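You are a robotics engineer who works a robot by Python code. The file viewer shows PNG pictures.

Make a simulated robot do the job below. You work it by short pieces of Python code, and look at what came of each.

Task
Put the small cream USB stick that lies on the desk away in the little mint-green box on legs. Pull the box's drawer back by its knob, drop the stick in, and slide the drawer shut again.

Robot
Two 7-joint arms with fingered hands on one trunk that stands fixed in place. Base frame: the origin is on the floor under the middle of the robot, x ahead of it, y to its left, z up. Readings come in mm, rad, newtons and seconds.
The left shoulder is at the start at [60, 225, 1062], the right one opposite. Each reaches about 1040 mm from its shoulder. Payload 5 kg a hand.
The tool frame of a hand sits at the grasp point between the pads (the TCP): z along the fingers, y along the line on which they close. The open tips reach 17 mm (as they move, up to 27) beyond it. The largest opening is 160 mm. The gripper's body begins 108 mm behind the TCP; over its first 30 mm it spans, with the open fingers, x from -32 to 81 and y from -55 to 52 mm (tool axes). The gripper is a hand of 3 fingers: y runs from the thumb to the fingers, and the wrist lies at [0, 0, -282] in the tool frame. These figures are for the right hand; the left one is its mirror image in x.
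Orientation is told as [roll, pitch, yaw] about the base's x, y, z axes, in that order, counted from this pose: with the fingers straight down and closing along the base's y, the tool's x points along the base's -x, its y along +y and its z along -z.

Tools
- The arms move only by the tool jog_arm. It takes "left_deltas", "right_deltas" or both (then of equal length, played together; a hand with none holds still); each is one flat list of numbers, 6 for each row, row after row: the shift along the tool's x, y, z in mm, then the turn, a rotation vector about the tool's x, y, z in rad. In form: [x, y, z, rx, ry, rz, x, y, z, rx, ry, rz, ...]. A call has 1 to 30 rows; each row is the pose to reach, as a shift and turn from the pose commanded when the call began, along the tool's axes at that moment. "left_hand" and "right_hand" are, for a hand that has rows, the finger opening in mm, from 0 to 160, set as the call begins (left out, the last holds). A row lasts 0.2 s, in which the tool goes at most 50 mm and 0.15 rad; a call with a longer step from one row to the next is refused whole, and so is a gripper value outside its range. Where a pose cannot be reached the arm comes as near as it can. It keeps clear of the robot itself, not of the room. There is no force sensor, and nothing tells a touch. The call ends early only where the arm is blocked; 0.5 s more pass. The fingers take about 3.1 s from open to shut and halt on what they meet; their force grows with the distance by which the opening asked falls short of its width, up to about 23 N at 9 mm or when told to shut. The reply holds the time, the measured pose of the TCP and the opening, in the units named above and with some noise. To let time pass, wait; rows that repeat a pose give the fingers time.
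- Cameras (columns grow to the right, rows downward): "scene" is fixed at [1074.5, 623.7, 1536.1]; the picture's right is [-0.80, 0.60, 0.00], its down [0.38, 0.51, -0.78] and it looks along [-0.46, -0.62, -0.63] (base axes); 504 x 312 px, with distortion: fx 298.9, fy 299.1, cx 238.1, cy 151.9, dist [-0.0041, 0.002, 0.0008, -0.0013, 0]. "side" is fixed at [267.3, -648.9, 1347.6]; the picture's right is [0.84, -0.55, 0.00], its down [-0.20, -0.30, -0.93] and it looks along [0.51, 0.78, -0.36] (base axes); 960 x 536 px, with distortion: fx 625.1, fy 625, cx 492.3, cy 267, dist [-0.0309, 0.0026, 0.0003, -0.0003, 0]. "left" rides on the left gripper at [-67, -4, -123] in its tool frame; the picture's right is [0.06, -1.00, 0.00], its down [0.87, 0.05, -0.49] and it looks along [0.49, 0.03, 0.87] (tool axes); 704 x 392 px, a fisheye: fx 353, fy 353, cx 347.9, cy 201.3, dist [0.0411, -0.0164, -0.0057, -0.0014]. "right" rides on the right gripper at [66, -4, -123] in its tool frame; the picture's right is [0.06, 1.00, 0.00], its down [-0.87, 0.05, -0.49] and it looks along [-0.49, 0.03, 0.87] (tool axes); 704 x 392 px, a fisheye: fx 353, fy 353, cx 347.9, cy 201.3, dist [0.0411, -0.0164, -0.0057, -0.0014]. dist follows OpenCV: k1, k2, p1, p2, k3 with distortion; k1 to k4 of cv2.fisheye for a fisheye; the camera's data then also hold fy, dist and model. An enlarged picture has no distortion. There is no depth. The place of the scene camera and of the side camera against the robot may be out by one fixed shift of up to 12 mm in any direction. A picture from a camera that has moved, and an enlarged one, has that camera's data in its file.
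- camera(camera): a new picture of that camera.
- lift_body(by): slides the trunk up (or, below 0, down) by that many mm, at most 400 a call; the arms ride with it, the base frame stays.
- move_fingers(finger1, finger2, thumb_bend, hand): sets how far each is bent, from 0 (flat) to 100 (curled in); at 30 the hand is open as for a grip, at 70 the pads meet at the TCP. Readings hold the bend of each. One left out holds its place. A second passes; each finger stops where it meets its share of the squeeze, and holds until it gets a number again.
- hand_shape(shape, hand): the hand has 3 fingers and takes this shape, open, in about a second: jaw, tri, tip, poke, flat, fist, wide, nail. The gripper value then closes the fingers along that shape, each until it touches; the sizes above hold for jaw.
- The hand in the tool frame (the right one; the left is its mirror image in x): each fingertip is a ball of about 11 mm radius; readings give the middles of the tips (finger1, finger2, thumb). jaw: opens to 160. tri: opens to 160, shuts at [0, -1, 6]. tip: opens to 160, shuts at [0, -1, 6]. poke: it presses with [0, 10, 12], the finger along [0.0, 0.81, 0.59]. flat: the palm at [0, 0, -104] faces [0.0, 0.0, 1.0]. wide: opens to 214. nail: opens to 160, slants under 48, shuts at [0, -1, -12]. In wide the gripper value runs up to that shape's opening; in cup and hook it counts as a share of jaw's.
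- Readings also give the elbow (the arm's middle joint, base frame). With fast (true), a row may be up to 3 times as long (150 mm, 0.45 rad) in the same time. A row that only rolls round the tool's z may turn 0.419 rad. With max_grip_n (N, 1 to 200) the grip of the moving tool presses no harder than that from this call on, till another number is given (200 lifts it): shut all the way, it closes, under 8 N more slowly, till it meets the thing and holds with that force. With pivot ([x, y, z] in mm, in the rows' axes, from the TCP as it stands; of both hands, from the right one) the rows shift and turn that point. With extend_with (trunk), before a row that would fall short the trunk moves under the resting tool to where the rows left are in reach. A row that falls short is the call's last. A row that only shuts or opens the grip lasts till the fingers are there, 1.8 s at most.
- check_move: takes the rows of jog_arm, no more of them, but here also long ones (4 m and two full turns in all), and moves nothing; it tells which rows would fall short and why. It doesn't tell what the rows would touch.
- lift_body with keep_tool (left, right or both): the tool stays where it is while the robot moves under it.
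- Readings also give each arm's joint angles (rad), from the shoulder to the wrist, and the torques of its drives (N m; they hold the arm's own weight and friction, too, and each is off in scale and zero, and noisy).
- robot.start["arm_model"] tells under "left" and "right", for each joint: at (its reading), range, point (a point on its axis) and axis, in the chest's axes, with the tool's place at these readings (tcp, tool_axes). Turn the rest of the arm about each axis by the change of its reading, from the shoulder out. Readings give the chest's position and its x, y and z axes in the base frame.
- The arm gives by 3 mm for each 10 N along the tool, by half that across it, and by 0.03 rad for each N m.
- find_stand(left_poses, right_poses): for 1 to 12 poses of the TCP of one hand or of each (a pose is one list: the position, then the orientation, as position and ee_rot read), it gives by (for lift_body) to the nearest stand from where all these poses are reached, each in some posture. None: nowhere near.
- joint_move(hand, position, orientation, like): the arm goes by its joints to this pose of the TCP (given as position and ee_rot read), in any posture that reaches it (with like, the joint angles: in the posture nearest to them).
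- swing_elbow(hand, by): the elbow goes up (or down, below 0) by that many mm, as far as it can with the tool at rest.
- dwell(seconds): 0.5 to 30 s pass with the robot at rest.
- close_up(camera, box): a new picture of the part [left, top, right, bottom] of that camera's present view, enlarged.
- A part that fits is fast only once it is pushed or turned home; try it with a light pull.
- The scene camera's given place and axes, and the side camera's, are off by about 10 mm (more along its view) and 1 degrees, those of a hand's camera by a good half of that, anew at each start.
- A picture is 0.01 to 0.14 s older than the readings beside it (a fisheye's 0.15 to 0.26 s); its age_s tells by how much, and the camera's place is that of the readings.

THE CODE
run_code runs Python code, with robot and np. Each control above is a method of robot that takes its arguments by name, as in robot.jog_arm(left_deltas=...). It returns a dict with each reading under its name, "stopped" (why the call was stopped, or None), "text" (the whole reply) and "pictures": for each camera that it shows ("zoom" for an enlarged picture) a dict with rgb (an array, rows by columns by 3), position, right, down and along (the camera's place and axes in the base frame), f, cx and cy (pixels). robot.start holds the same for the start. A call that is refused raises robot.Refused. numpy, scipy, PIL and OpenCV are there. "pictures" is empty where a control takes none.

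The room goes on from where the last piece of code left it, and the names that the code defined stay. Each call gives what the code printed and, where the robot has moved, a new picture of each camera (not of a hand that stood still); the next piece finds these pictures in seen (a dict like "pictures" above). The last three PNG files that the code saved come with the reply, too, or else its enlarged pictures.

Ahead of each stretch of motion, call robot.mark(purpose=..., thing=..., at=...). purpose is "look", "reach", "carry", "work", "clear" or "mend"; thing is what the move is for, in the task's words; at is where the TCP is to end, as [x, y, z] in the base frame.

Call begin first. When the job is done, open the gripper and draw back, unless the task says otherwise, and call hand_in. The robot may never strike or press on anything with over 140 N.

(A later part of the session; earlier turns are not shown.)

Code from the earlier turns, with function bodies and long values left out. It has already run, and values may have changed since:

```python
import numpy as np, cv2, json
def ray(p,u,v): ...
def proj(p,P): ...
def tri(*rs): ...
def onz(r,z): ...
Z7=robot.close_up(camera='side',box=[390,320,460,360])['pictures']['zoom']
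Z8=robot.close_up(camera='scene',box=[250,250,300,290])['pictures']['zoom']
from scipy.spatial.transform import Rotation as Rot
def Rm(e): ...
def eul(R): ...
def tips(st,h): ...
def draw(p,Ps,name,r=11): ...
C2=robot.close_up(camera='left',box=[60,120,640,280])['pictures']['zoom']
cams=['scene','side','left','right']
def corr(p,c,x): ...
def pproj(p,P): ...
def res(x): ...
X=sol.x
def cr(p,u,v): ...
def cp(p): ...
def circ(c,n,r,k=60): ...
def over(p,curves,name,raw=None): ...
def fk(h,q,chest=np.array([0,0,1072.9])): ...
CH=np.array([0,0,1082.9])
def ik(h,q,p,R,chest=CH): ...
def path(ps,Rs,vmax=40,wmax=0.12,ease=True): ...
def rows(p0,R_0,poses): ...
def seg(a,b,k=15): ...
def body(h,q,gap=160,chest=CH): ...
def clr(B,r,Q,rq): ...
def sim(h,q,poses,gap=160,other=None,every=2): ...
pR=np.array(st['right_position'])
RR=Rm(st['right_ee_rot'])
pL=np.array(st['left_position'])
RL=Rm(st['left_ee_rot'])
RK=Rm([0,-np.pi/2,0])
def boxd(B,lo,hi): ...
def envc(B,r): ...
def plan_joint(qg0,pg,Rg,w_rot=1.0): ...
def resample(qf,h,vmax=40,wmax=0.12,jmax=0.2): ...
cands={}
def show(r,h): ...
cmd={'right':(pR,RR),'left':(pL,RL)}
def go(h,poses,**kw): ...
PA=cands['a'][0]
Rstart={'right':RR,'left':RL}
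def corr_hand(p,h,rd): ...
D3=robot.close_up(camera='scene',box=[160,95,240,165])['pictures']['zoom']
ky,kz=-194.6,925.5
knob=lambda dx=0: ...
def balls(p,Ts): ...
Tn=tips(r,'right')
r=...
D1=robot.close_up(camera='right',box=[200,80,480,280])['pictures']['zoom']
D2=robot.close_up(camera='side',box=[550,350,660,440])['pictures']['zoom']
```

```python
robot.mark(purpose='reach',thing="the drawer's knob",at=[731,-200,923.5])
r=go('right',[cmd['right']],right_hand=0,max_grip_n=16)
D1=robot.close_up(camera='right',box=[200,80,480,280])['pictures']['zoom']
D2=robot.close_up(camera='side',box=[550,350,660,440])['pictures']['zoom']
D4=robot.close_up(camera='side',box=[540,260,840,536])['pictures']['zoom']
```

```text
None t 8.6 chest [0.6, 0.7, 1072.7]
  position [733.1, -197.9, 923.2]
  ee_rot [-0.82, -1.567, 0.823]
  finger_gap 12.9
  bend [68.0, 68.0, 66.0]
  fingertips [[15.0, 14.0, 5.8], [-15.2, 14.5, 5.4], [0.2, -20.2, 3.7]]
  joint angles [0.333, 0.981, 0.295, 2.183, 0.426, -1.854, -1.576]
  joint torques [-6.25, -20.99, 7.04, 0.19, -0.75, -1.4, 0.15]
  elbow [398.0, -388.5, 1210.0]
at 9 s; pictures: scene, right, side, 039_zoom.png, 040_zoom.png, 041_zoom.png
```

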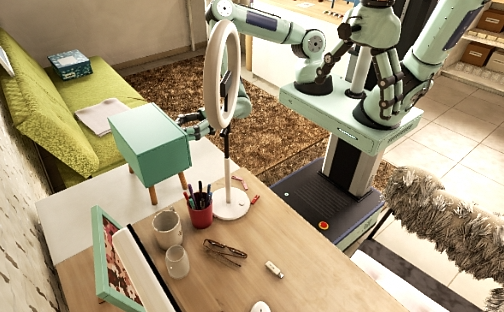

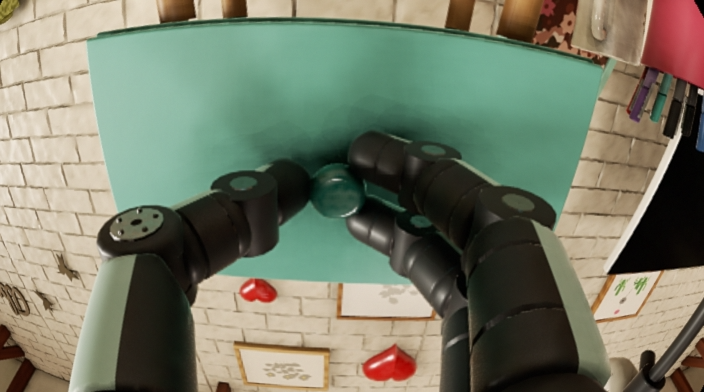

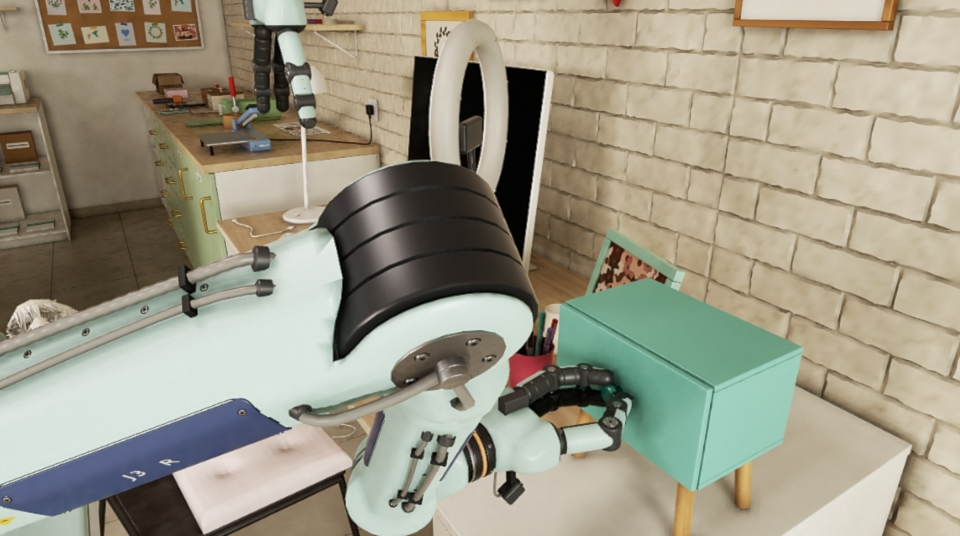

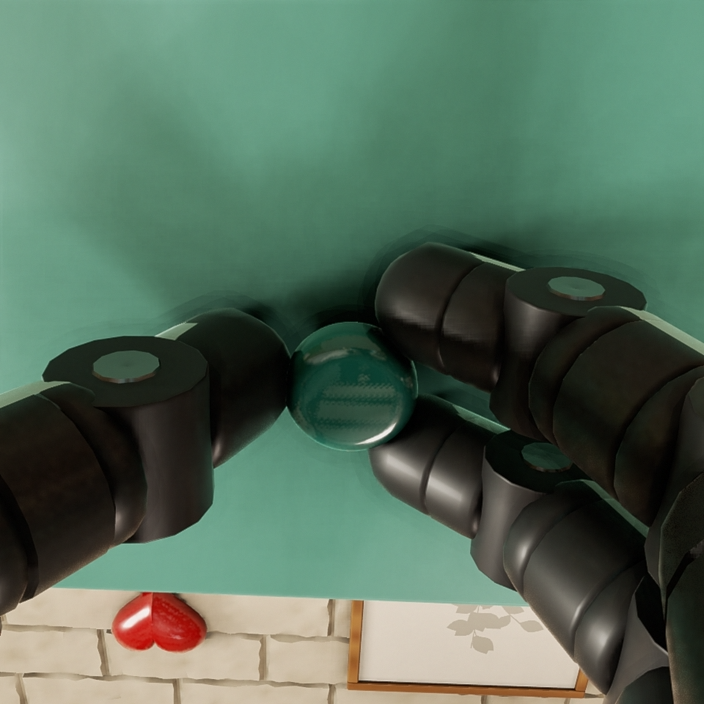

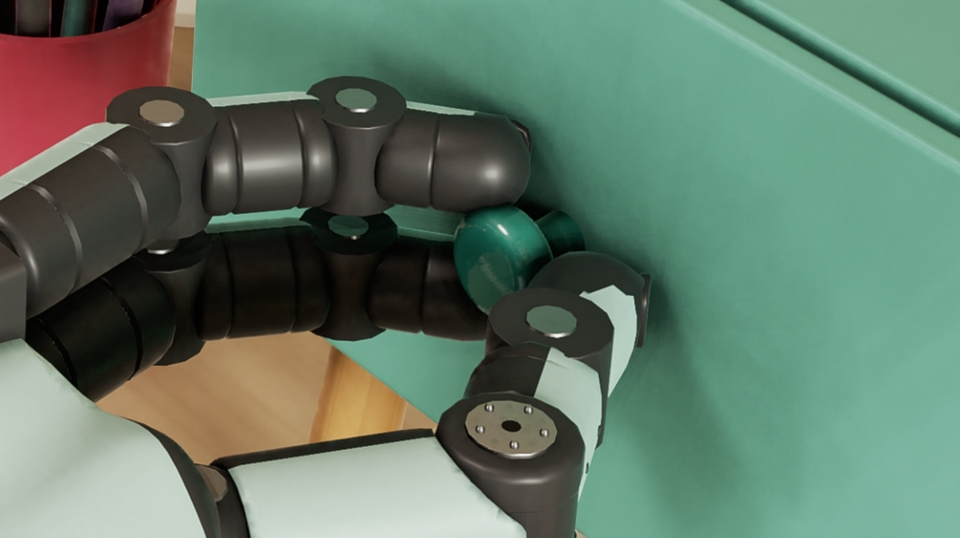

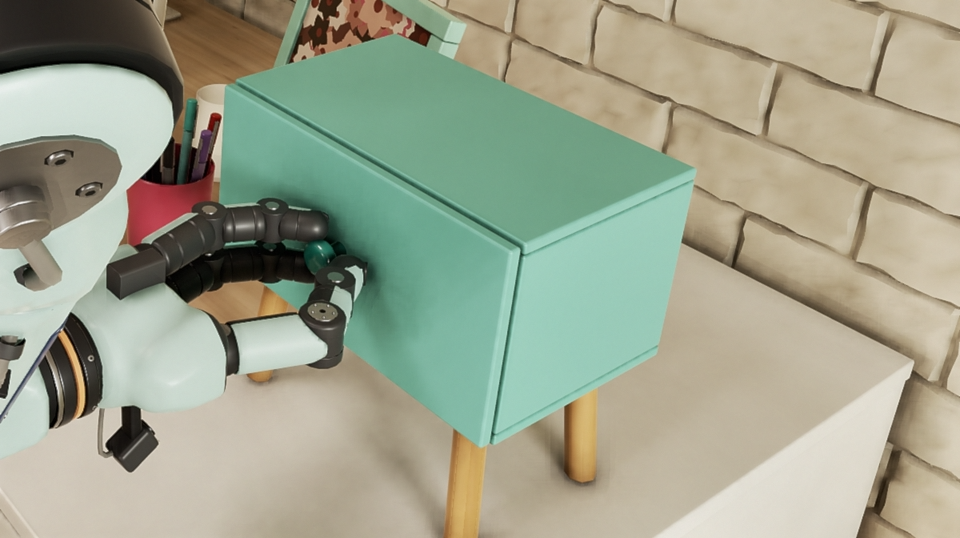

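```python
def line(p0,p1,R,k):
    s=np.arange(1,k+1)/k;s=0.5*s+0.5*(3*s**2-2*s**3)
    return [(np.array(p0)+(np.array(p1)-p0)*a,R) for a in s]
pk=cmd['right'][0].copy()
robot.mark(purpose='work',thing="the box's drawer",at=[636,-200,923.5])
r=go('right',line(pk,pk+[-95,-0.3,0],RK,10))
D4=robot.close_up(camera='side',box=[540,260,840,536])['pictures']['zoom']
D3=robot.close_up(camera='scene',box=[90,90,270,230])['pictures']['zoom']
```

```text
None t 11.2 chest [-0.6, 0.5, 1072.3]
  position [635.0, -199.7, 923.0]
  ee_rot [-0.909, -1.566, 0.913]
  finger_gap 13.0
  bend [68.0, 68.0, 66.0]
  fingertips [[15.0, 14.0, 5.8], [-15.2, 14.3, 6.4], [-0.9, -19.6, 4.2]]
  joint angles [0.469, 1.005, 0.372, 2.456, 0.524, -2.204, -1.517]
  joint torques [-4.9, -18.73, 6.94, 2.19, -1.04, -1.84, 0.2]
  elbow [387.5, -427.6, 1182.7]
at 11 s; pictures: scene, right, side, 044_zoom.png, 045_zoom.png
```

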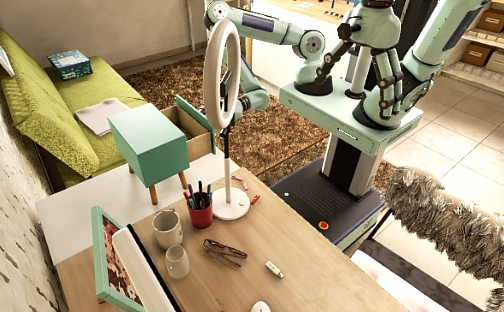

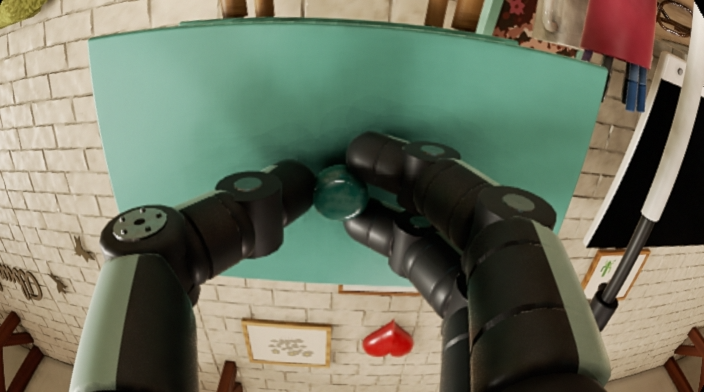

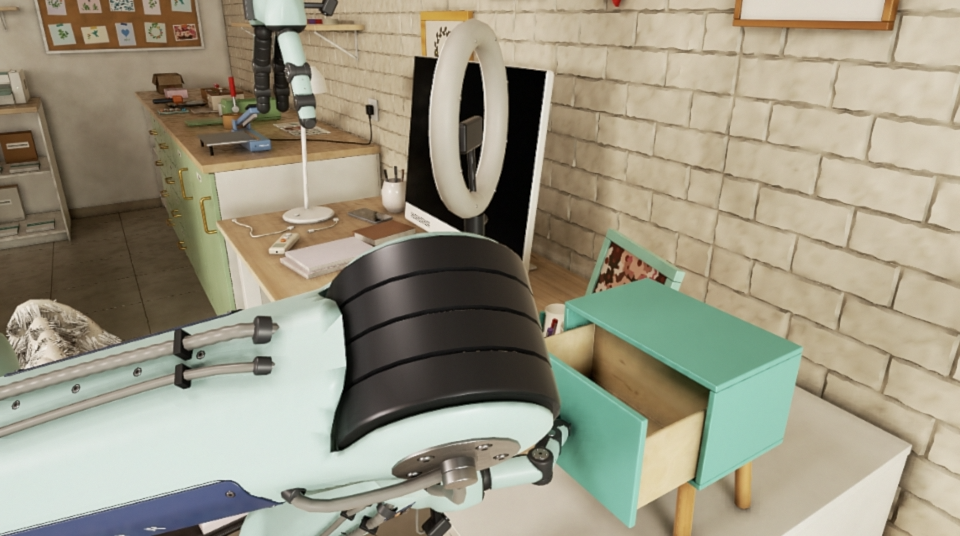

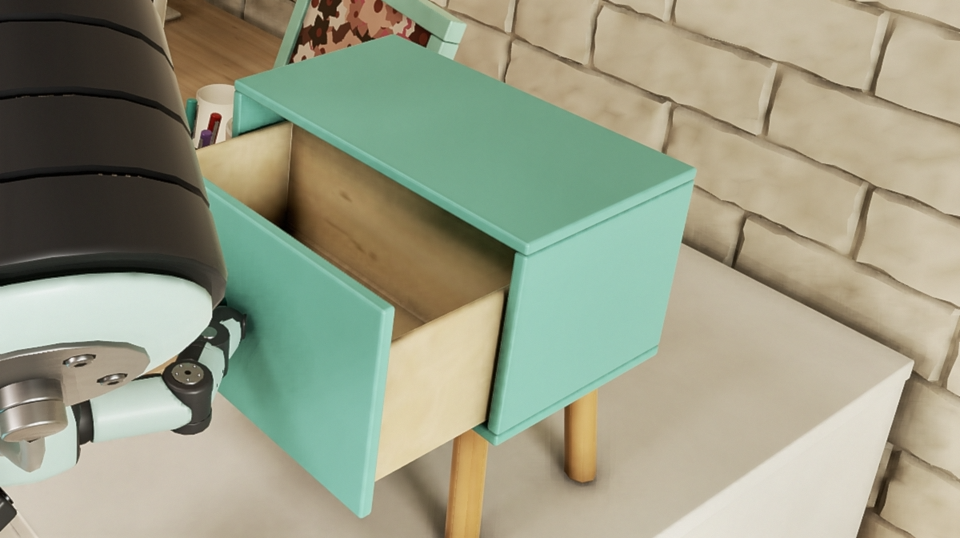

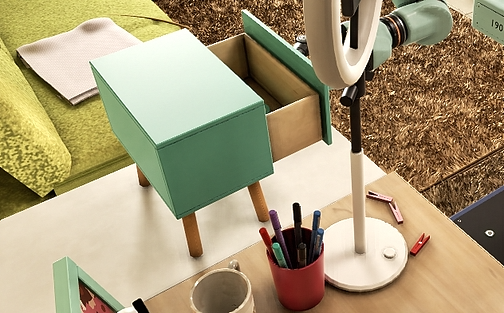

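```python
E1=robot.close_up(camera='scene',box=[155,90,225,160])['pictures']['zoom']
sd=corr(D4,'side',X);sc=corr(D3,'scene',X)
print('panel -y top',tri(ray(sd,387,310),ray(sc,245,10)))
print('carcass top -y',tri(ray(sd,527,245),ray(sc,186,29)),'+y',tri(ray(sd,236,81),ray(sc,264,100)))
print('side wall top -y at panel',tri(ray(sd,392,345),ray(sc,244,34)))
rK=r
qRh=np.array(r['right_joint angles']);BR,rR,_=body('right',qRh,15)
qL=np.array(r['left_joint angles'])
stick=np.array([738.8,329.0,752.]);
for yaw in(-86,94):
    RS=Rm([0,0,np.radians(yaw)])
    print('yaw',yaw)
    P1=path([cmd['left'][0],[690,322,980],stick+[0,0,75]],[RL,Rm([0,0,np.radians(yaw*.75)]),RS])
    q1=sim('left',qL,P1,gap=80,every=4)
    q1=sim('left',q1,[(stick+[0,0,5],RS)],gap=30)
    RD=Rm([0,np.radians(-15),0])
    P2=path([stick+[0,0,45],[640,300,930],[470,130,1060],[450,-60,1090],[560,-205,1075],[690,-215,1040]],
      [RS,Rm([0,0,np.radians(yaw*.8)]),Rm([0,0,np.radians(yaw*.4)]),Rm([0,-.05,np.radians(yaw*.15)]),Rm([0,-.2,0]),RD])
    q2=sim('left',q1,P2,gap=20,other=(BR,rR),every=2)
    q2=sim('left',q2,[(np.array([715,-215,950.]),RD)],gap=20,other=(BR,rR))
```

```text
panel -y top (array([ 657.4, -317.9,  990.3]), [0.5, 0.5])
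carcass top -y (array([ 763. , -317.4,  991.4]), [0.9, 0.9]) +y (array([759. , -73.1, 992. ]), [0.1, 0.1])
side wall top -y at panel (array([ 673. , -307.4,  955.5]), [2.0, 2.0])
yaw -86
0 [ 535.  303. 1210.] err 0.0 q [-0.17  0.22 -0.04  1.35 -0.99  1.98  0.99] elb [ 185.  337. 1439.] wr [ 535.  303. 1491.] ring 197 other 
4 [ 612.  312. 1121.] err 0.0 q [-0.06  0.42 -0.    1.29 -0.89  1.76  0.59] elb [ 258.  335. 1406.] wr [ 613.  312. 1403.] ring 137 other 
8 [ 677.  320. 1008.] err 0.0 q [ 0.06  0.63  0.07  1.23 -0.86  1.54  0.2 ] elb [ 328.  342. 1350.] wr [ 677.  320. 1289.] ring 106 other 
12 [729. 328. 863.] err 0.0 q [ 0.17  0.9   0.13  1.12 -0.88  1.35 -0.11] elb [ 394.  350. 1261.] wr [ 729.  328. 1145.] ring 124 other 
14 [739. 329. 827.] err 0.0 q [ 0.19  0.97  0.14  1.08 -0.89  1.31 -0.18] elb [ 407.  350. 1235.] wr [ 739.  329. 1109.] ring 130 other 
0 [739. 329. 757.] err 0.0 q [ 0.22  1.06  0.13  1.08 -0.88  1.19 -0.12] elb [ 422.  353. 1197.] wr [ 739.  329. 1039.] ring 153 other 
0 [727. 328. 815.] err 0.0 q [ 0.2   0.95  0.13  1.15 -0.87  1.25 -0.1 ] elb [ 403.  355. 1240.] wr [ 727.  328. 1097.] ring 135 other 330
2 [683. 317. 880.] err 0.0 q [ 0.16  0.76  0.12  1.36 -0.85  1.24  0.08] elb [ 360.  358. 1306.] wr [ 683.  317. 1162.] ring 130 other 330
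4 [632. 296. 937.] err 0.0 q [ 0.11  0.58  0.11  1.55 -0.82  1.25  0.28] elb [ 311.  354. 1360.] wr [ 632.  296. 1219.] ring 123 other 330
6 [577. 262. 982.] err 0.0 q [ 0.02  0.42  0.11  1.72 -0.8   1.27  0.52] elb [ 259.  345. 1401.] wr [ 577.  262. 1264.] ring 122 other 330
8 [ 524.  216. 1019.] err 0.0 q [-0.08  0.3   0.12  1.85 -0.79  1.3   0.77] elb [ 214.  336. 1428.] wr [ 524.  216. 1301.] ring 126 other 330
10 [ 480.  158. 1050.] err 0.0 q [-0.21  0.23  0.16  1.92 -0.78  1.36  1.07] elb [ 186.  325. 1442.] wr [ 480.  158. 1332.] ring 106 other 290
12 [ 462.   84. 1071.] err 0.0 q [-0.34  0.27  0.21  1.89 -0.79  1.41  1.39] elb [ 192.  302. 1446.] wr [ 458.   86. 1353.] ring 69 other 233
14 [ 453.    7. 1085.] err 0.0 q [-0.48  0.35  0.24  1.81 -0.8   1.45  1.68] elb [ 211.  266. 1444.] wr [ 444.    9. 1367.] ring 56 other 175
16 [ 451.  -72. 1090.] err 0.0 q [-0.61  0.48  0.25  1.68 -0.83  1.47  1.95] elb [ 233.  217. 1436.] wr [ 434.  -69. 1371.] ring 81 other 125
18 [ 484. -144. 1086.] err 0.0 q [-0.71  0.64  0.22  1.48 -0.89  1.5   2.08] elb [ 260.  156. 1415.] wr [ 450. -141. 1366.] ring 112 other 92
20 [ 540. -198. 1078.] err 0.0 q [-0.76  0.83  0.17  1.21 -0.96  1.55  2.12] elb [ 288.   95. 1379.] wr [ 490. -197. 1355.] ring 124 other 81
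22 [ 616. -212. 1062.] err 0.0 q [-0.74  1.    0.12  0.94 -1.    1.6   2.02] elb [ 321.   58. 1331.] wr [ 552. -212. 1336.] ring 120 other 93
24 [ 679. -215. 1043.] err 0.0 q [-0.71  1.18  0.09  0.62 -1.03  1.7   1.86] elb [ 350.   26. 1271.] wr [ 607. -215. 1316.] ring 90 other 77
25 [ 690. -215. 1040.] err 0.0 q [-0.71  1.22  0.08  0.53 -1.04  1.73  1.81] elb [ 355.   18. 1254.] wr [ 617. -215. 1312.] ring 84 other 77
0 [ 715. -215.  950.] err 0.0 q [-0.64  1.31  0.11  0.59 -1.01  1.54  1.92] elb [ 376.   20. 1218.] wr [ 642. -215. 1222.] ring 57 other 38
yaw 94
0 [ 533.  303. 1212.] err 0.0 q [-0.18  0.22 -0.05  1.35 -0.99  1.98  1.11] elb [ 184.  336. 1440.] wr [ 533.  303. 1494.] ring 204 other 
4 [ 603.  311. 1137.] err 0.0 q [-0.14  0.39 -0.1   1.29 -0.87  1.78  1.63] elb [ 248.  326. 1414.] wr [ 603.  311. 1419.] ring 165 other 
8 [ 664.  319. 1034.] err 0.0 q [-0.09  0.58 -0.16  1.25 -0.73  1.55  2.15] elb [ 313.  317. 1372.] wr [ 664.  319. 1316.] ring 140 other 
12 [718. 326. 901.] err 0.0 q [-0.03  0.83 -0.22  1.16 -0.58  1.33  2.62] elb [ 383.  307. 1299.] wr [ 718.  326. 1183.] ring 122 other 
15 [739. 329. 827.] err 0.0 q [ 0.01  0.98 -0.24  1.08 -0.51  1.24  2.81] elb [ 414.  303. 1250.] wr [ 739.  329. 1109.] ring 130 other 
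0 [739. 329. 757.] err 0.0 q [ 0.05  1.07 -0.23  1.08 -0.48  1.12  2.85] elb [ 430.  305. 1212.] wr [ 739.  329. 1039.] ring 153 other 
0 [727. 328. 815.] err 0.0 q [ 0.01  0.96 -0.23  1.15 -0.51  1.17  2.8 ] elb [ 410.  306. 1256.] wr [ 727.  328. 1097.] ring 135 other 330
2 [683. 317. 880.] err 0.0 q [-0.04  0.76 -0.22  1.36 -0.56  1.17  2.71] elb [ 365.  311. 1321.] wr [ 683.  317. 1162.] ring 130 other 330
4 [632. 296. 937.] err 0.0 q [-0.1   0.58 -0.2   1.55 -0.61  1.19  2.62] elb [ 313.  315. 1374.] wr [ 632.  297. 1219.] ring 143 other 330
6 [577. 262. 982.] err 0.0 q [-0.18  0.42 -0.16  1.72 -0.67  1.22  2.54] elb [ 258.  317. 1411.] wr [ 577.  262. 1264.] ring 154 other 330
8 [ 524.  216. 1019.] err 0.0 q [-0.27  0.3  -0.11  1.85 -0.71  1.27  2.5 ] elb [ 210.  317. 1435.] wr [ 524.  217. 1301.] ring 151 other 330
10 [ 480.  158. 1050.] err 0.0 q [-0.38  0.23 -0.03  1.92 -0.73  1.34  2.45] elb [ 181.  312. 1447.] wr [ 480.  158. 1332.] ring 136 other 291
12 [ 462.   84. 1071.] err 0.0 q [-0.48  0.27  0.05  1.89 -0.75  1.4   2.41] elb [ 186.  290. 1450.] wr [ 458.   83. 1353.] ring 102 other 234
14 [ 453.    7. 1085.] err 0.0 q [-0.58  0.36  0.12  1.8  -0.78  1.45  2.4 ] elb [ 205.  254. 1447.] wr [ 444.    4. 1367.] ring 62 other 176
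16 [ 451.  -72. 1090.] err 0.0 q [-0.67  0.48  0.18  1.67 -0.82  1.49  2.36] elb [ 229.  207. 1438.] wr [ 434.  -76. 1371.] ring 67 other 125
18 [ 484. -144. 1086.] err 0.0 q [-0.74  0.65  0.18  1.47 -0.89  1.52  2.32] elb [ 258.  148. 1415.] wr [ 450. -147. 1366.] ring 101 other 92
20 [ 540. -198. 1078.] err 0.0 q [-0.77  0.83  0.17  1.21 -0.96  1.57  2.18] elb [ 288.   93. 1378.] wr [ 490. -199. 1355.] ring 125 other 81
22 [ 616. -212. 1062.] err 0.0 q [-0.74  1.    0.14  0.94 -1.01  1.6   2.03] elb [ 322.   59. 1331.] wr [ 552. -212. 1336.] ring 120 other 93
24 [ 679. -215. 1043.] err 0.0 q [-0.71  1.18  0.1   0.62 -1.04  1.7   1.86] elb [ 350.   27. 1270.] wr [ 607. -215. 1316.] ring 90 other 77
25 [ 690. -215. 1040.] err 0.0 q [-0.7   1.22  0.09  0.53 -1.05  1.74  1.81] elb [ 355.   18. 1254.] wr [ 617. -215. 1312.] ring 84 other 77
0 [ 715. -215.  950.] err 0.0 q [-0.64  1.31  0.12  0.59 -1.02  1.54  1.92] elb [ 376.   21. 1218.] wr [ 642. -215. 1222.] ring 56 other 38
at 11 s; pictures: 047_zoom.png
```

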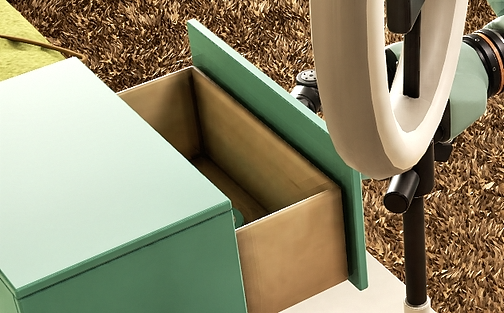

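```python
robot.mark(purpose='reach',thing='the cream USB stick',at=[739,329,810])
r=robot.hand_shape(shape='nail',hand='left');show(r,'left')
RS=Rm([0,0,np.radians(-86)])
P1=path([cmd['left'][0],[690,322,980],stick+[0,0,58]],[RL,Rm([0,0,np.radians(-86*.75)]),RS],vmax=42,wmax=0.13)
print(len(P1),robot.check_move(left_deltas=rows(*cmd['left'],P1))['text'])
r=go('left',P1,left_hand=32)
print(r['right_position'],r['right_finger_gap'])
F1=robot.close_up(camera='left',box=[220,40,480,260])['pictures']['zoom']
F2=robot.close_up(camera='scene',box=[235,220,325,295])['pictures']['zoom']
```

```text
None t 12.1 chest [-0.7, 0.5, 1072.2]
  position [521.5, 301.5, 1219.0]
  ee_rot [0.0, 0.001, -0.001]
  finger_gap 159.9
  bend [30.0, 30.0, 30.0]
  fingertips [[-14.7, 90.6, 6.7], [14.7, 91.6, 6.2], [0.3, -92.3, 5.4]]
  joint angles [-0.19, 0.192, -0.037, 1.372, -0.998, 1.997, 1.054]
  joint torques [-5.04, -12.86, 4.16, -10.75, 0.1, -0.26, -0.13]
  elbow [173.6, 340.4, 1432.1]
15 every row is in reach
left fingertips at the last pose, as now bent (base frame): [[830.0, 320.0, 793.0], [828.0, 349.0, 793.0], [647.0, 321.0, 794.0]]
None t 15.5 chest [0.9, 0.7, 1075.1]
  position [737.5, 323.7, 811.1]
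  ee_rot [0.002, 0.004, -1.498]
  finger_gap 32.3
  bend [67.0, 67.0, 53.0]
  fingertips [[-15.2, 26.7, -12.3], [14.8, 25.9, -11.9], [0.0, -27.6, -12.6]]
  joint angles [0.188, 0.984, 0.129, 1.101, -0.878, 1.267, -0.141]
  joint torques [-9.57, -29.19, 5.09, -9.31, 0.16, -0.29, -0.07]
  elbow [411.7, 349.0, 1221.4]
[634.9, -199.8, 922.9] 13.2
at 16 s; pictures: scene, left, side, 051_zoom.png, 052_zoom.png
```

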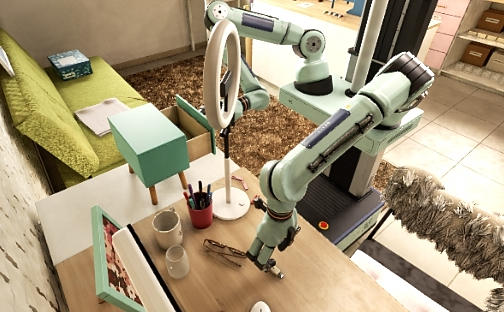

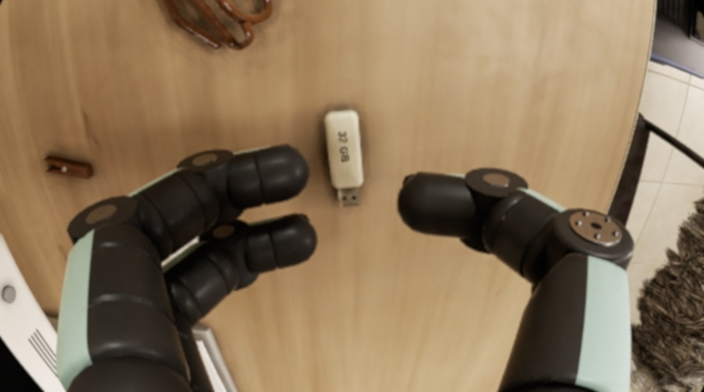

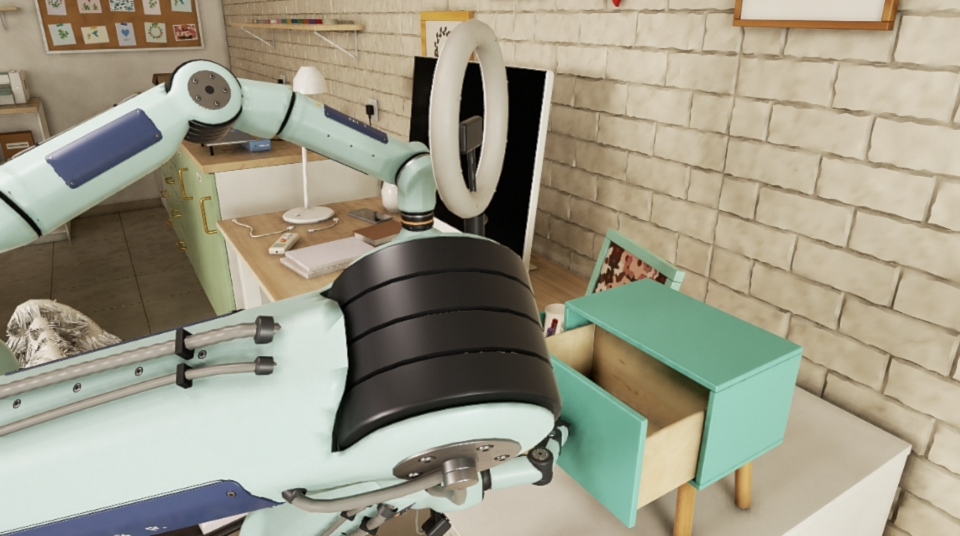

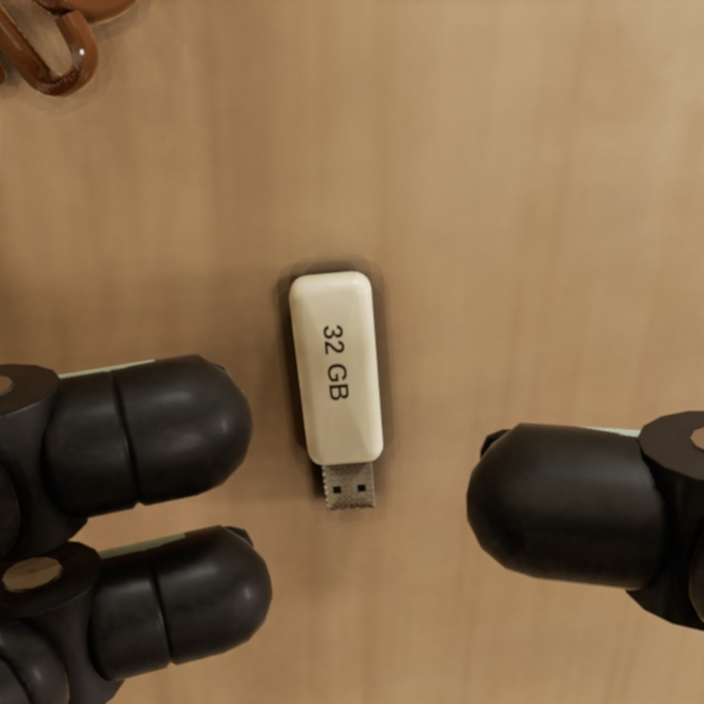

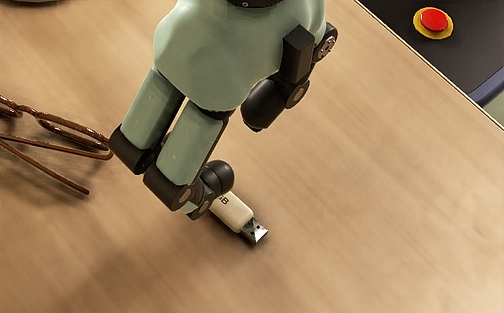

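```python
rL=r
fh=corr_hand(F1,'left',rL);fs=corr(F2,'scene',X)
print(F1['f'],F1['position'],fh['position'])
Tn=tips(rL,'left');print(Tn.round(1))
over(fh,balls(fh,Tn),'f1.png');over(fs,balls(fs,Tn),'f2.png')
for nm,p in(('corr',fh),('raw',F1)):
    print(nm,'text',tri(ray(p,336,363),cr(Z8,226,130)),tri(ray(p,336,363),cr(Z7,468,245)),tri(ray(p,336,363),cr(C2,323,37)))
    print(nm,'hole',tri(ray(p,337,489),cr(Z8,291,202)),tri(ray(p,361,488),cr(Z8,303,191)))
    c=[onz(ray(p,*q),758) for q in [(290,290),(372,285),(383,450),(307,452),(330,272),(346,464),(326,508),(375,506)]];print(np.array(c))
    print('tipmid',[np.round(proj(p,t),0) for t in Tn])
```

```text
855.9 [737.9 257.8 934.7] [740.10491027 256.71922068 937.26866643]
[[765.2 310.4 823.4]
 [762.2 340.3 823.1]
 [710.  321.6 823.6]]
corr text (array([740.8, 324. , 762.4]), [1.1, 1.1]) (array([741.4, 324.6, 760. ]), [0.4, 0.4]) (array([741. , 325. , 756.5]), [1.0, 1.0])
corr hole (array([739.9, 356.8, 759.9]), [1.3, 1.3]) (array([734.1, 356.4, 760. ]), [1.5, 1.5])
[[751.7 308.9 758. ]
 [734.4 307.5 758. ]
 [730.5 346.4 758. ]
 [748.3 347.3 758. ]
 [743.3 305.  758. ]
 [739.1 350.3 758. ]
 [743.7 362.5 758. ]
 [731.8 361.6 758. ]]
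tipmid [array([171., 426.]), array([204., 591.]), array([538., 500.])]
raw text (array([739.4, 323.9, 761.1]), [0.2, 0.2]) (array([739.9, 323.5, 761.1]), [0.4, 0.4]) (array([739.5, 324.4, 759.4]), [0.1, 0.1])
raw hole (array([738.6, 356.6, 758.4]), [0.6, 0.6]) (array([732.8, 356.2, 758.7]), [0.8, 0.8])
[[749.2 308.9 758. ]
 [732.1 307.7 758. ]
 [728.6 346.  758. ]
 [746.2 346.7 758. ]
 [740.9 305.1 758. ]
 [737.1 349.8 758. ]
 [741.8 361.7 758. ]
 [730.1 361.  758. ]]
tipmid [array([152., 429.]), array([190., 597.]), array([529., 501.])]
at 16 s; pictures: f1.png, f2.png
```

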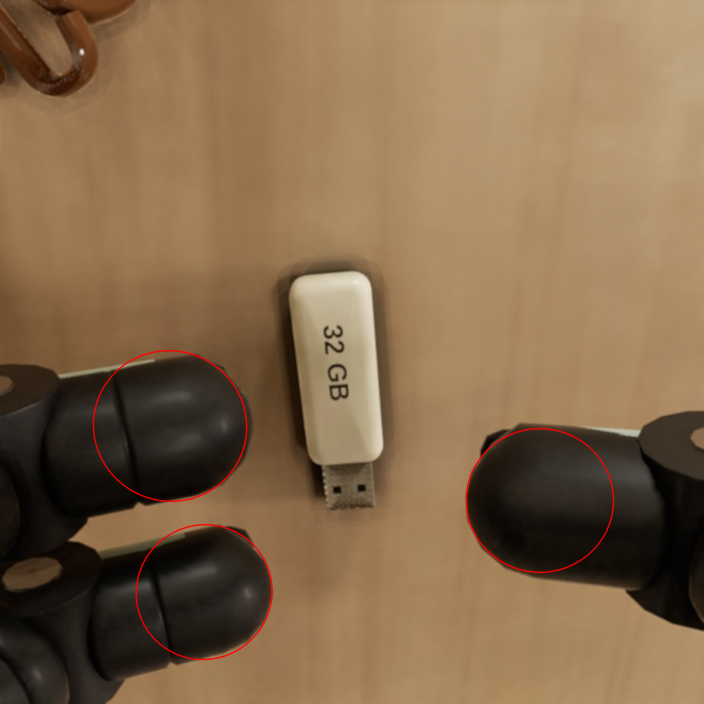

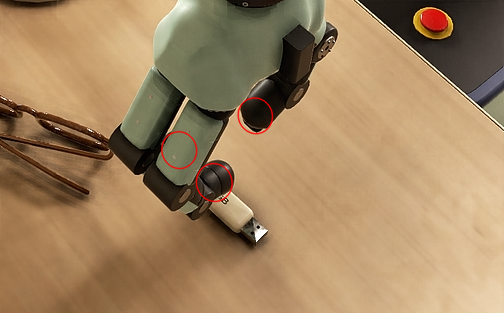

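```python
cmd['left']=(np.array([737.7,324.0,811.1]),Rm([0.002,0.004,-1.498]))
RS=Rm([0,0,np.radians(-84.8)])
robot.mark(purpose='reach',thing='the cream USB stick',at=[741.5,327.5,752.5])
r=go('left',[(np.array(p),RS) for p in([739.5,325.5,799.],[741.5,327,782.],[741.5,327,768.],[741.5,327,759.],[741.5,327,755.],[741.5,327,752.5])])
F1=robot.close_up(camera='left',box=[220,90,480,310])['pictures']['zoom']
F2=robot.close_up(camera='scene',box=[245,235,305,295])['pictures']['zoom']
```

```text
None t 17.1 chest [1.0, 0.8, 1075.1]
  position [743.1, 330.2, 750.8]
  ee_rot [-0.004, -0.003, -1.483]
  finger_gap 32.3
  bend [67.0, 67.0, 53.0]
  fingertips [[-15.2, 26.7, -12.3], [14.8, 25.9, -11.9], [0.0, -27.6, -12.6]]
  joint angles [0.22, 1.087, 0.119, 1.047, -0.86, 1.196, -0.12]
  joint torques [-9.97, -30.24, 4.85, -9.14, 0.15, -0.35, -0.07]
  elbow [426.8, 353.2, 1180.3]
at 17 s; pictures: scene, left, side, 055_zoom.png, 056_zoom.png
```

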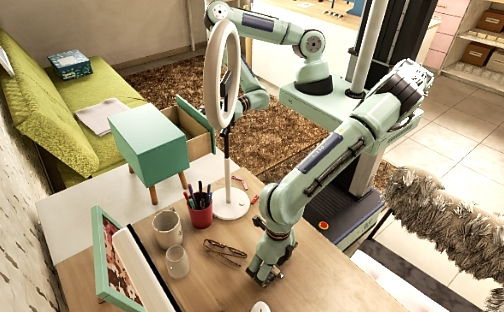

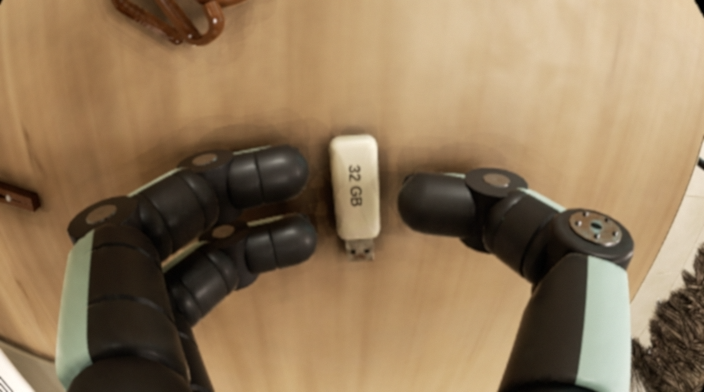

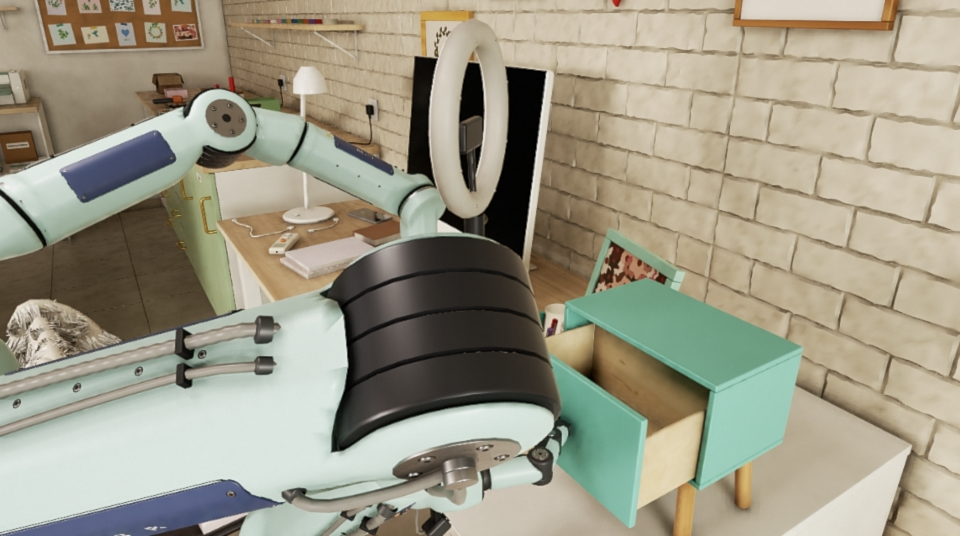

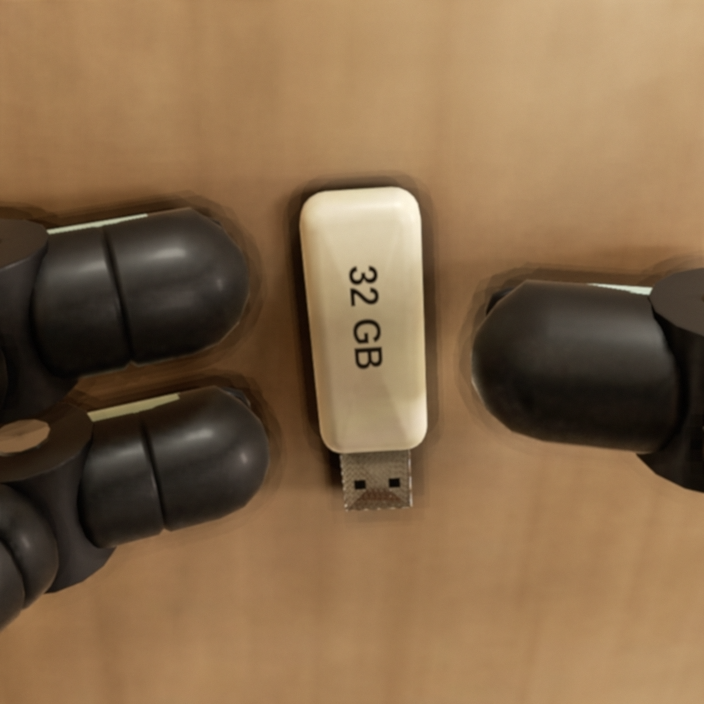

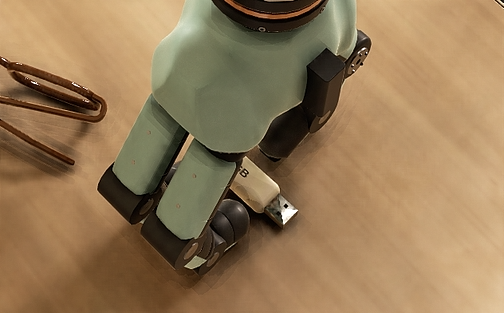

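```python
fh2=corr_hand(F1,'left',r);fs2=corr(F2,'scene',X)
for a,b in (((336,363),(366,318)),((337,489),(360,485)),((361,488),(394,482)),((330,272),(359,187)),((350,508),(378,509))):
    print(tri(ray(fh,*a),ray(fh2,*b)))
print('scene',tri(ray(fh2,360,485),ray(fs2,279,215)),tri(ray(fh2,394,482),ray(fs2,288,207)))
# size ratio
def ang(p,a,b): return np.arccos(ray(p,*a)[1]@ray(p,*b)[1])
for z in(752,754,756,758,760,762):
    print(z,[round(float(np.linalg.norm(onz(ray(p,*a),z)-onz(ray(p,*b),z))),2) for p,a,b in((fh,(326,506),(375,504)),(fh2,(344,507),(412,505)),(fh,(298,365),(377,361)),(fh2,(309,320),(424,316)),(fh,(330,272),(350,509)),(fh2,(359,187),(378,510)))])
print(tips(r,'left').round(1))
over(fs2,balls(fs2,tips(r,'left')),'f2.png')
```

```text
(array([741.5, 329.3, 746.6]), [0.4, 0.4])
(array([740.9, 363. , 747.4]), [0.3, 0.3])
(array([734.7, 363.4, 745.7]), [0.4, 0.4])
(array([743.3, 310.6, 736.2]), [0.4, 0.4])
(array([737.4, 368.5, 747.4]), [0.4, 0.4])
scene (array([739.4, 356.9, 756.4]), [1.9, 1.9]) (array([733.1, 356.5, 756.2]), [2.4, 2.4])
752 [12.23, 12.13, 18.15, 18.15, 59.86, 60.1]
754 [12.13, 11.93, 17.95, 17.85, 59.26, 59.19]
756 [12.13, 11.73, 17.75, 17.65, 58.56, 58.19]
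758 [11.93, 11.54, 17.55, 17.25, 57.85, 57.18]
760 [11.83, 11.44, 17.35, 17.05, 57.25, 56.28]
762 [11.62, 11.13, 17.04, 16.74, 56.65, 55.37]
[[771.1 317.4 763. ]
 [767.6 347.3 762.6]
 [715.7 327.8 763.5]]
at 17 s; pictures: f2.png
```

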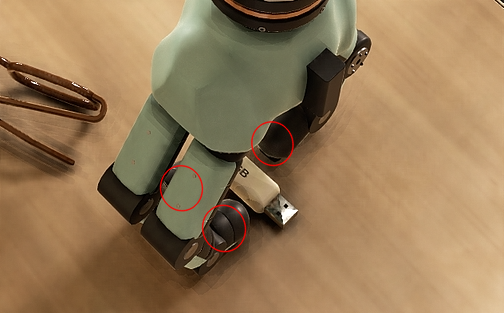

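```python
robot.mark(purpose='reach',thing='the cream USB stick',at=[742.5,329.5,748])
r=go('left',[(np.array([741.3,326.5,749.5]),RS)])
F1=robot.close_up(camera='left',box=[220,90,480,310])['pictures']['zoom']
```

```text
None t 17.5 chest [0.9, 0.7, 1075.2]
  position [741.6, 328.7, 747.5]
  ee_rot [-0.004, -0.003, -1.483]
  finger_gap 32.3
  bend [67.0, 67.0, 53.0]
  fingertips [[-15.2, 26.7, -12.3], [14.8, 25.9, -11.9], [0.0, -27.6, -12.6]]
  joint angles [0.222, 1.089, 0.119, 1.054, -0.859, 1.187, -0.115]
  joint torques [-8.94, -28.3, 4.11, -8.71, 0.05, -0.14, -0.04]
  elbow [425.4, 349.5, 1178.7]
at 17 s; pictures: scene, side, 059_zoom.png
```

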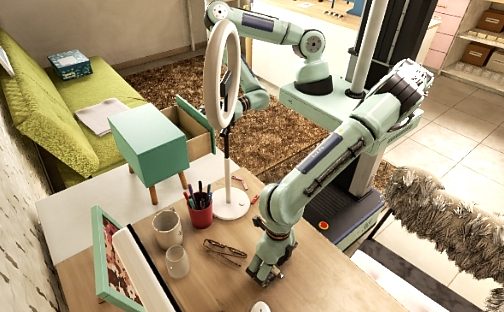

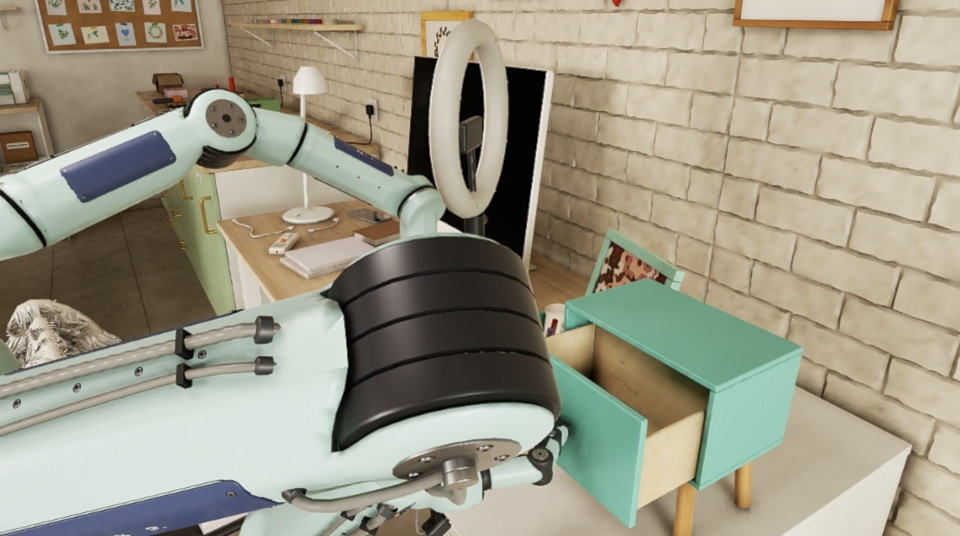

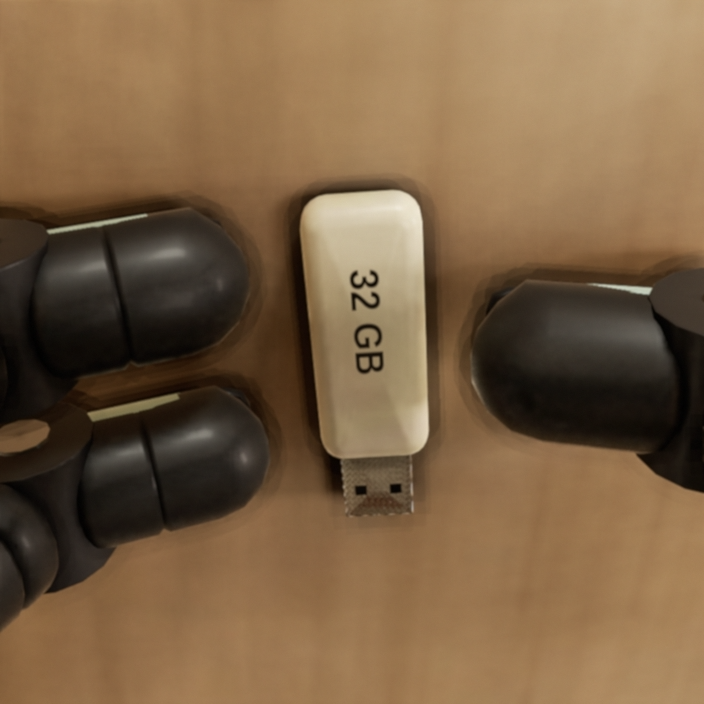

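```python
robot.mark(purpose='reach',thing='the cream USB stick',at=[741.6,328.7,747.5])
r=go('left',[cmd['left']],left_hand=0,max_grip_n=5)
F1=robot.close_up(camera='left',box=[220,90,480,310])['pictures']['zoom']
F2=robot.close_up(camera='scene',box=[245,235,305,295])['pictures']['zoom']
```

```text
None t 18.2 chest [0.9, 0.7, 1075.1]
  position [741.1, 329.2, 747.3]
  ee_rot [-0.004, -0.003, -1.483]
  finger_gap 20.1
  bend [71.0, 71.0, 56.0]
  fingertips [[-15.0, 18.0, -12.4], [15.1, 18.4, -12.6], [0.2, -22.5, -13.6]]
  joint angles [0.222, 1.089, 0.119, 1.054, -0.859, 1.189, -0.115]
  joint torques [-9.61, -28.19, 4.72, -9.67, 0.1, -0.25, -0.18]
  elbow [425.4, 349.5, 1178.7]
at 18 s; pictures: scene, left, side, 062_zoom.png, 063_zoom.png
```

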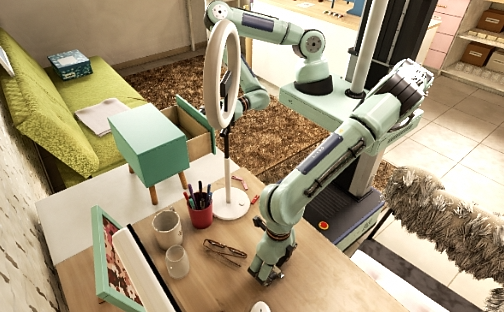

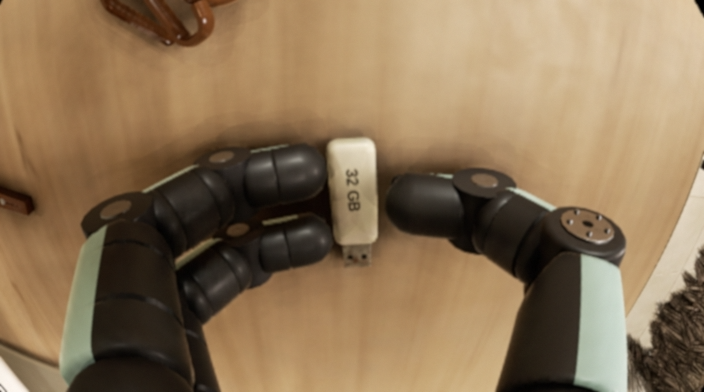

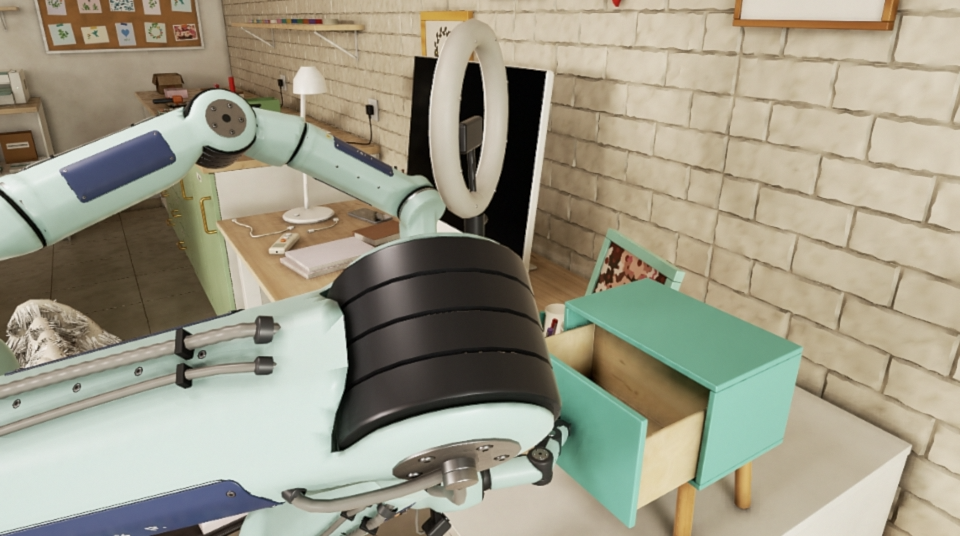

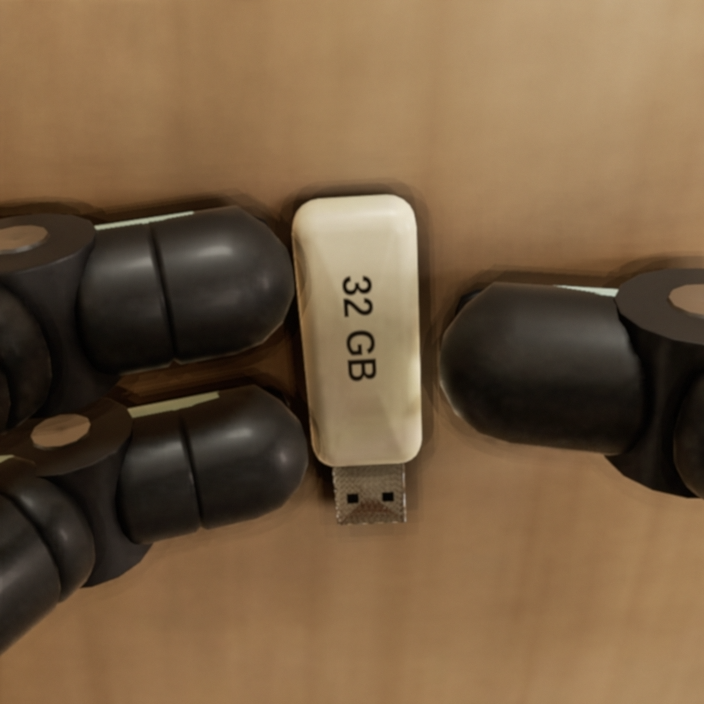

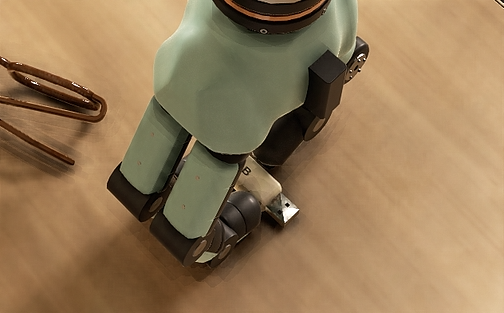

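```python
p=cmd['left'][0]+[0,0,0.6]
r=go('left',[(p,RS),(p,RS),(p,RS)],left_hand=0,max_grip_n=9)
F1=robot.close_up(camera='left',box=[220,90,480,310])['pictures']['zoom']
F2=robot.close_up(camera='scene',box=[245,235,305,295])['pictures']['zoom']
```

```text
None t 19.1 chest [1.0, 0.8, 1075.1]
  position [741.3, 329.2, 747.3]
  ee_rot [-0.004, -0.003, -1.483]
  finger_gap 13.2
  bend [73.0, 73.0, 56.0]
  fingertips [[-14.9, 14.8, -11.6], [15.0, 15.1, -12.2], [-0.3, -20.2, -13.7]]
  joint angles [0.222, 1.087, 0.119, 1.054, -0.859, 1.189, -0.115]
  joint torques [-9.95, -30.17, 4.96, -9.48, 0.15, -0.26, -0.09]
  elbow [425.4, 349.5, 1178.7]
at 19 s; pictures: scene, left, side, 066_zoom.png, 067_zoom.png
```

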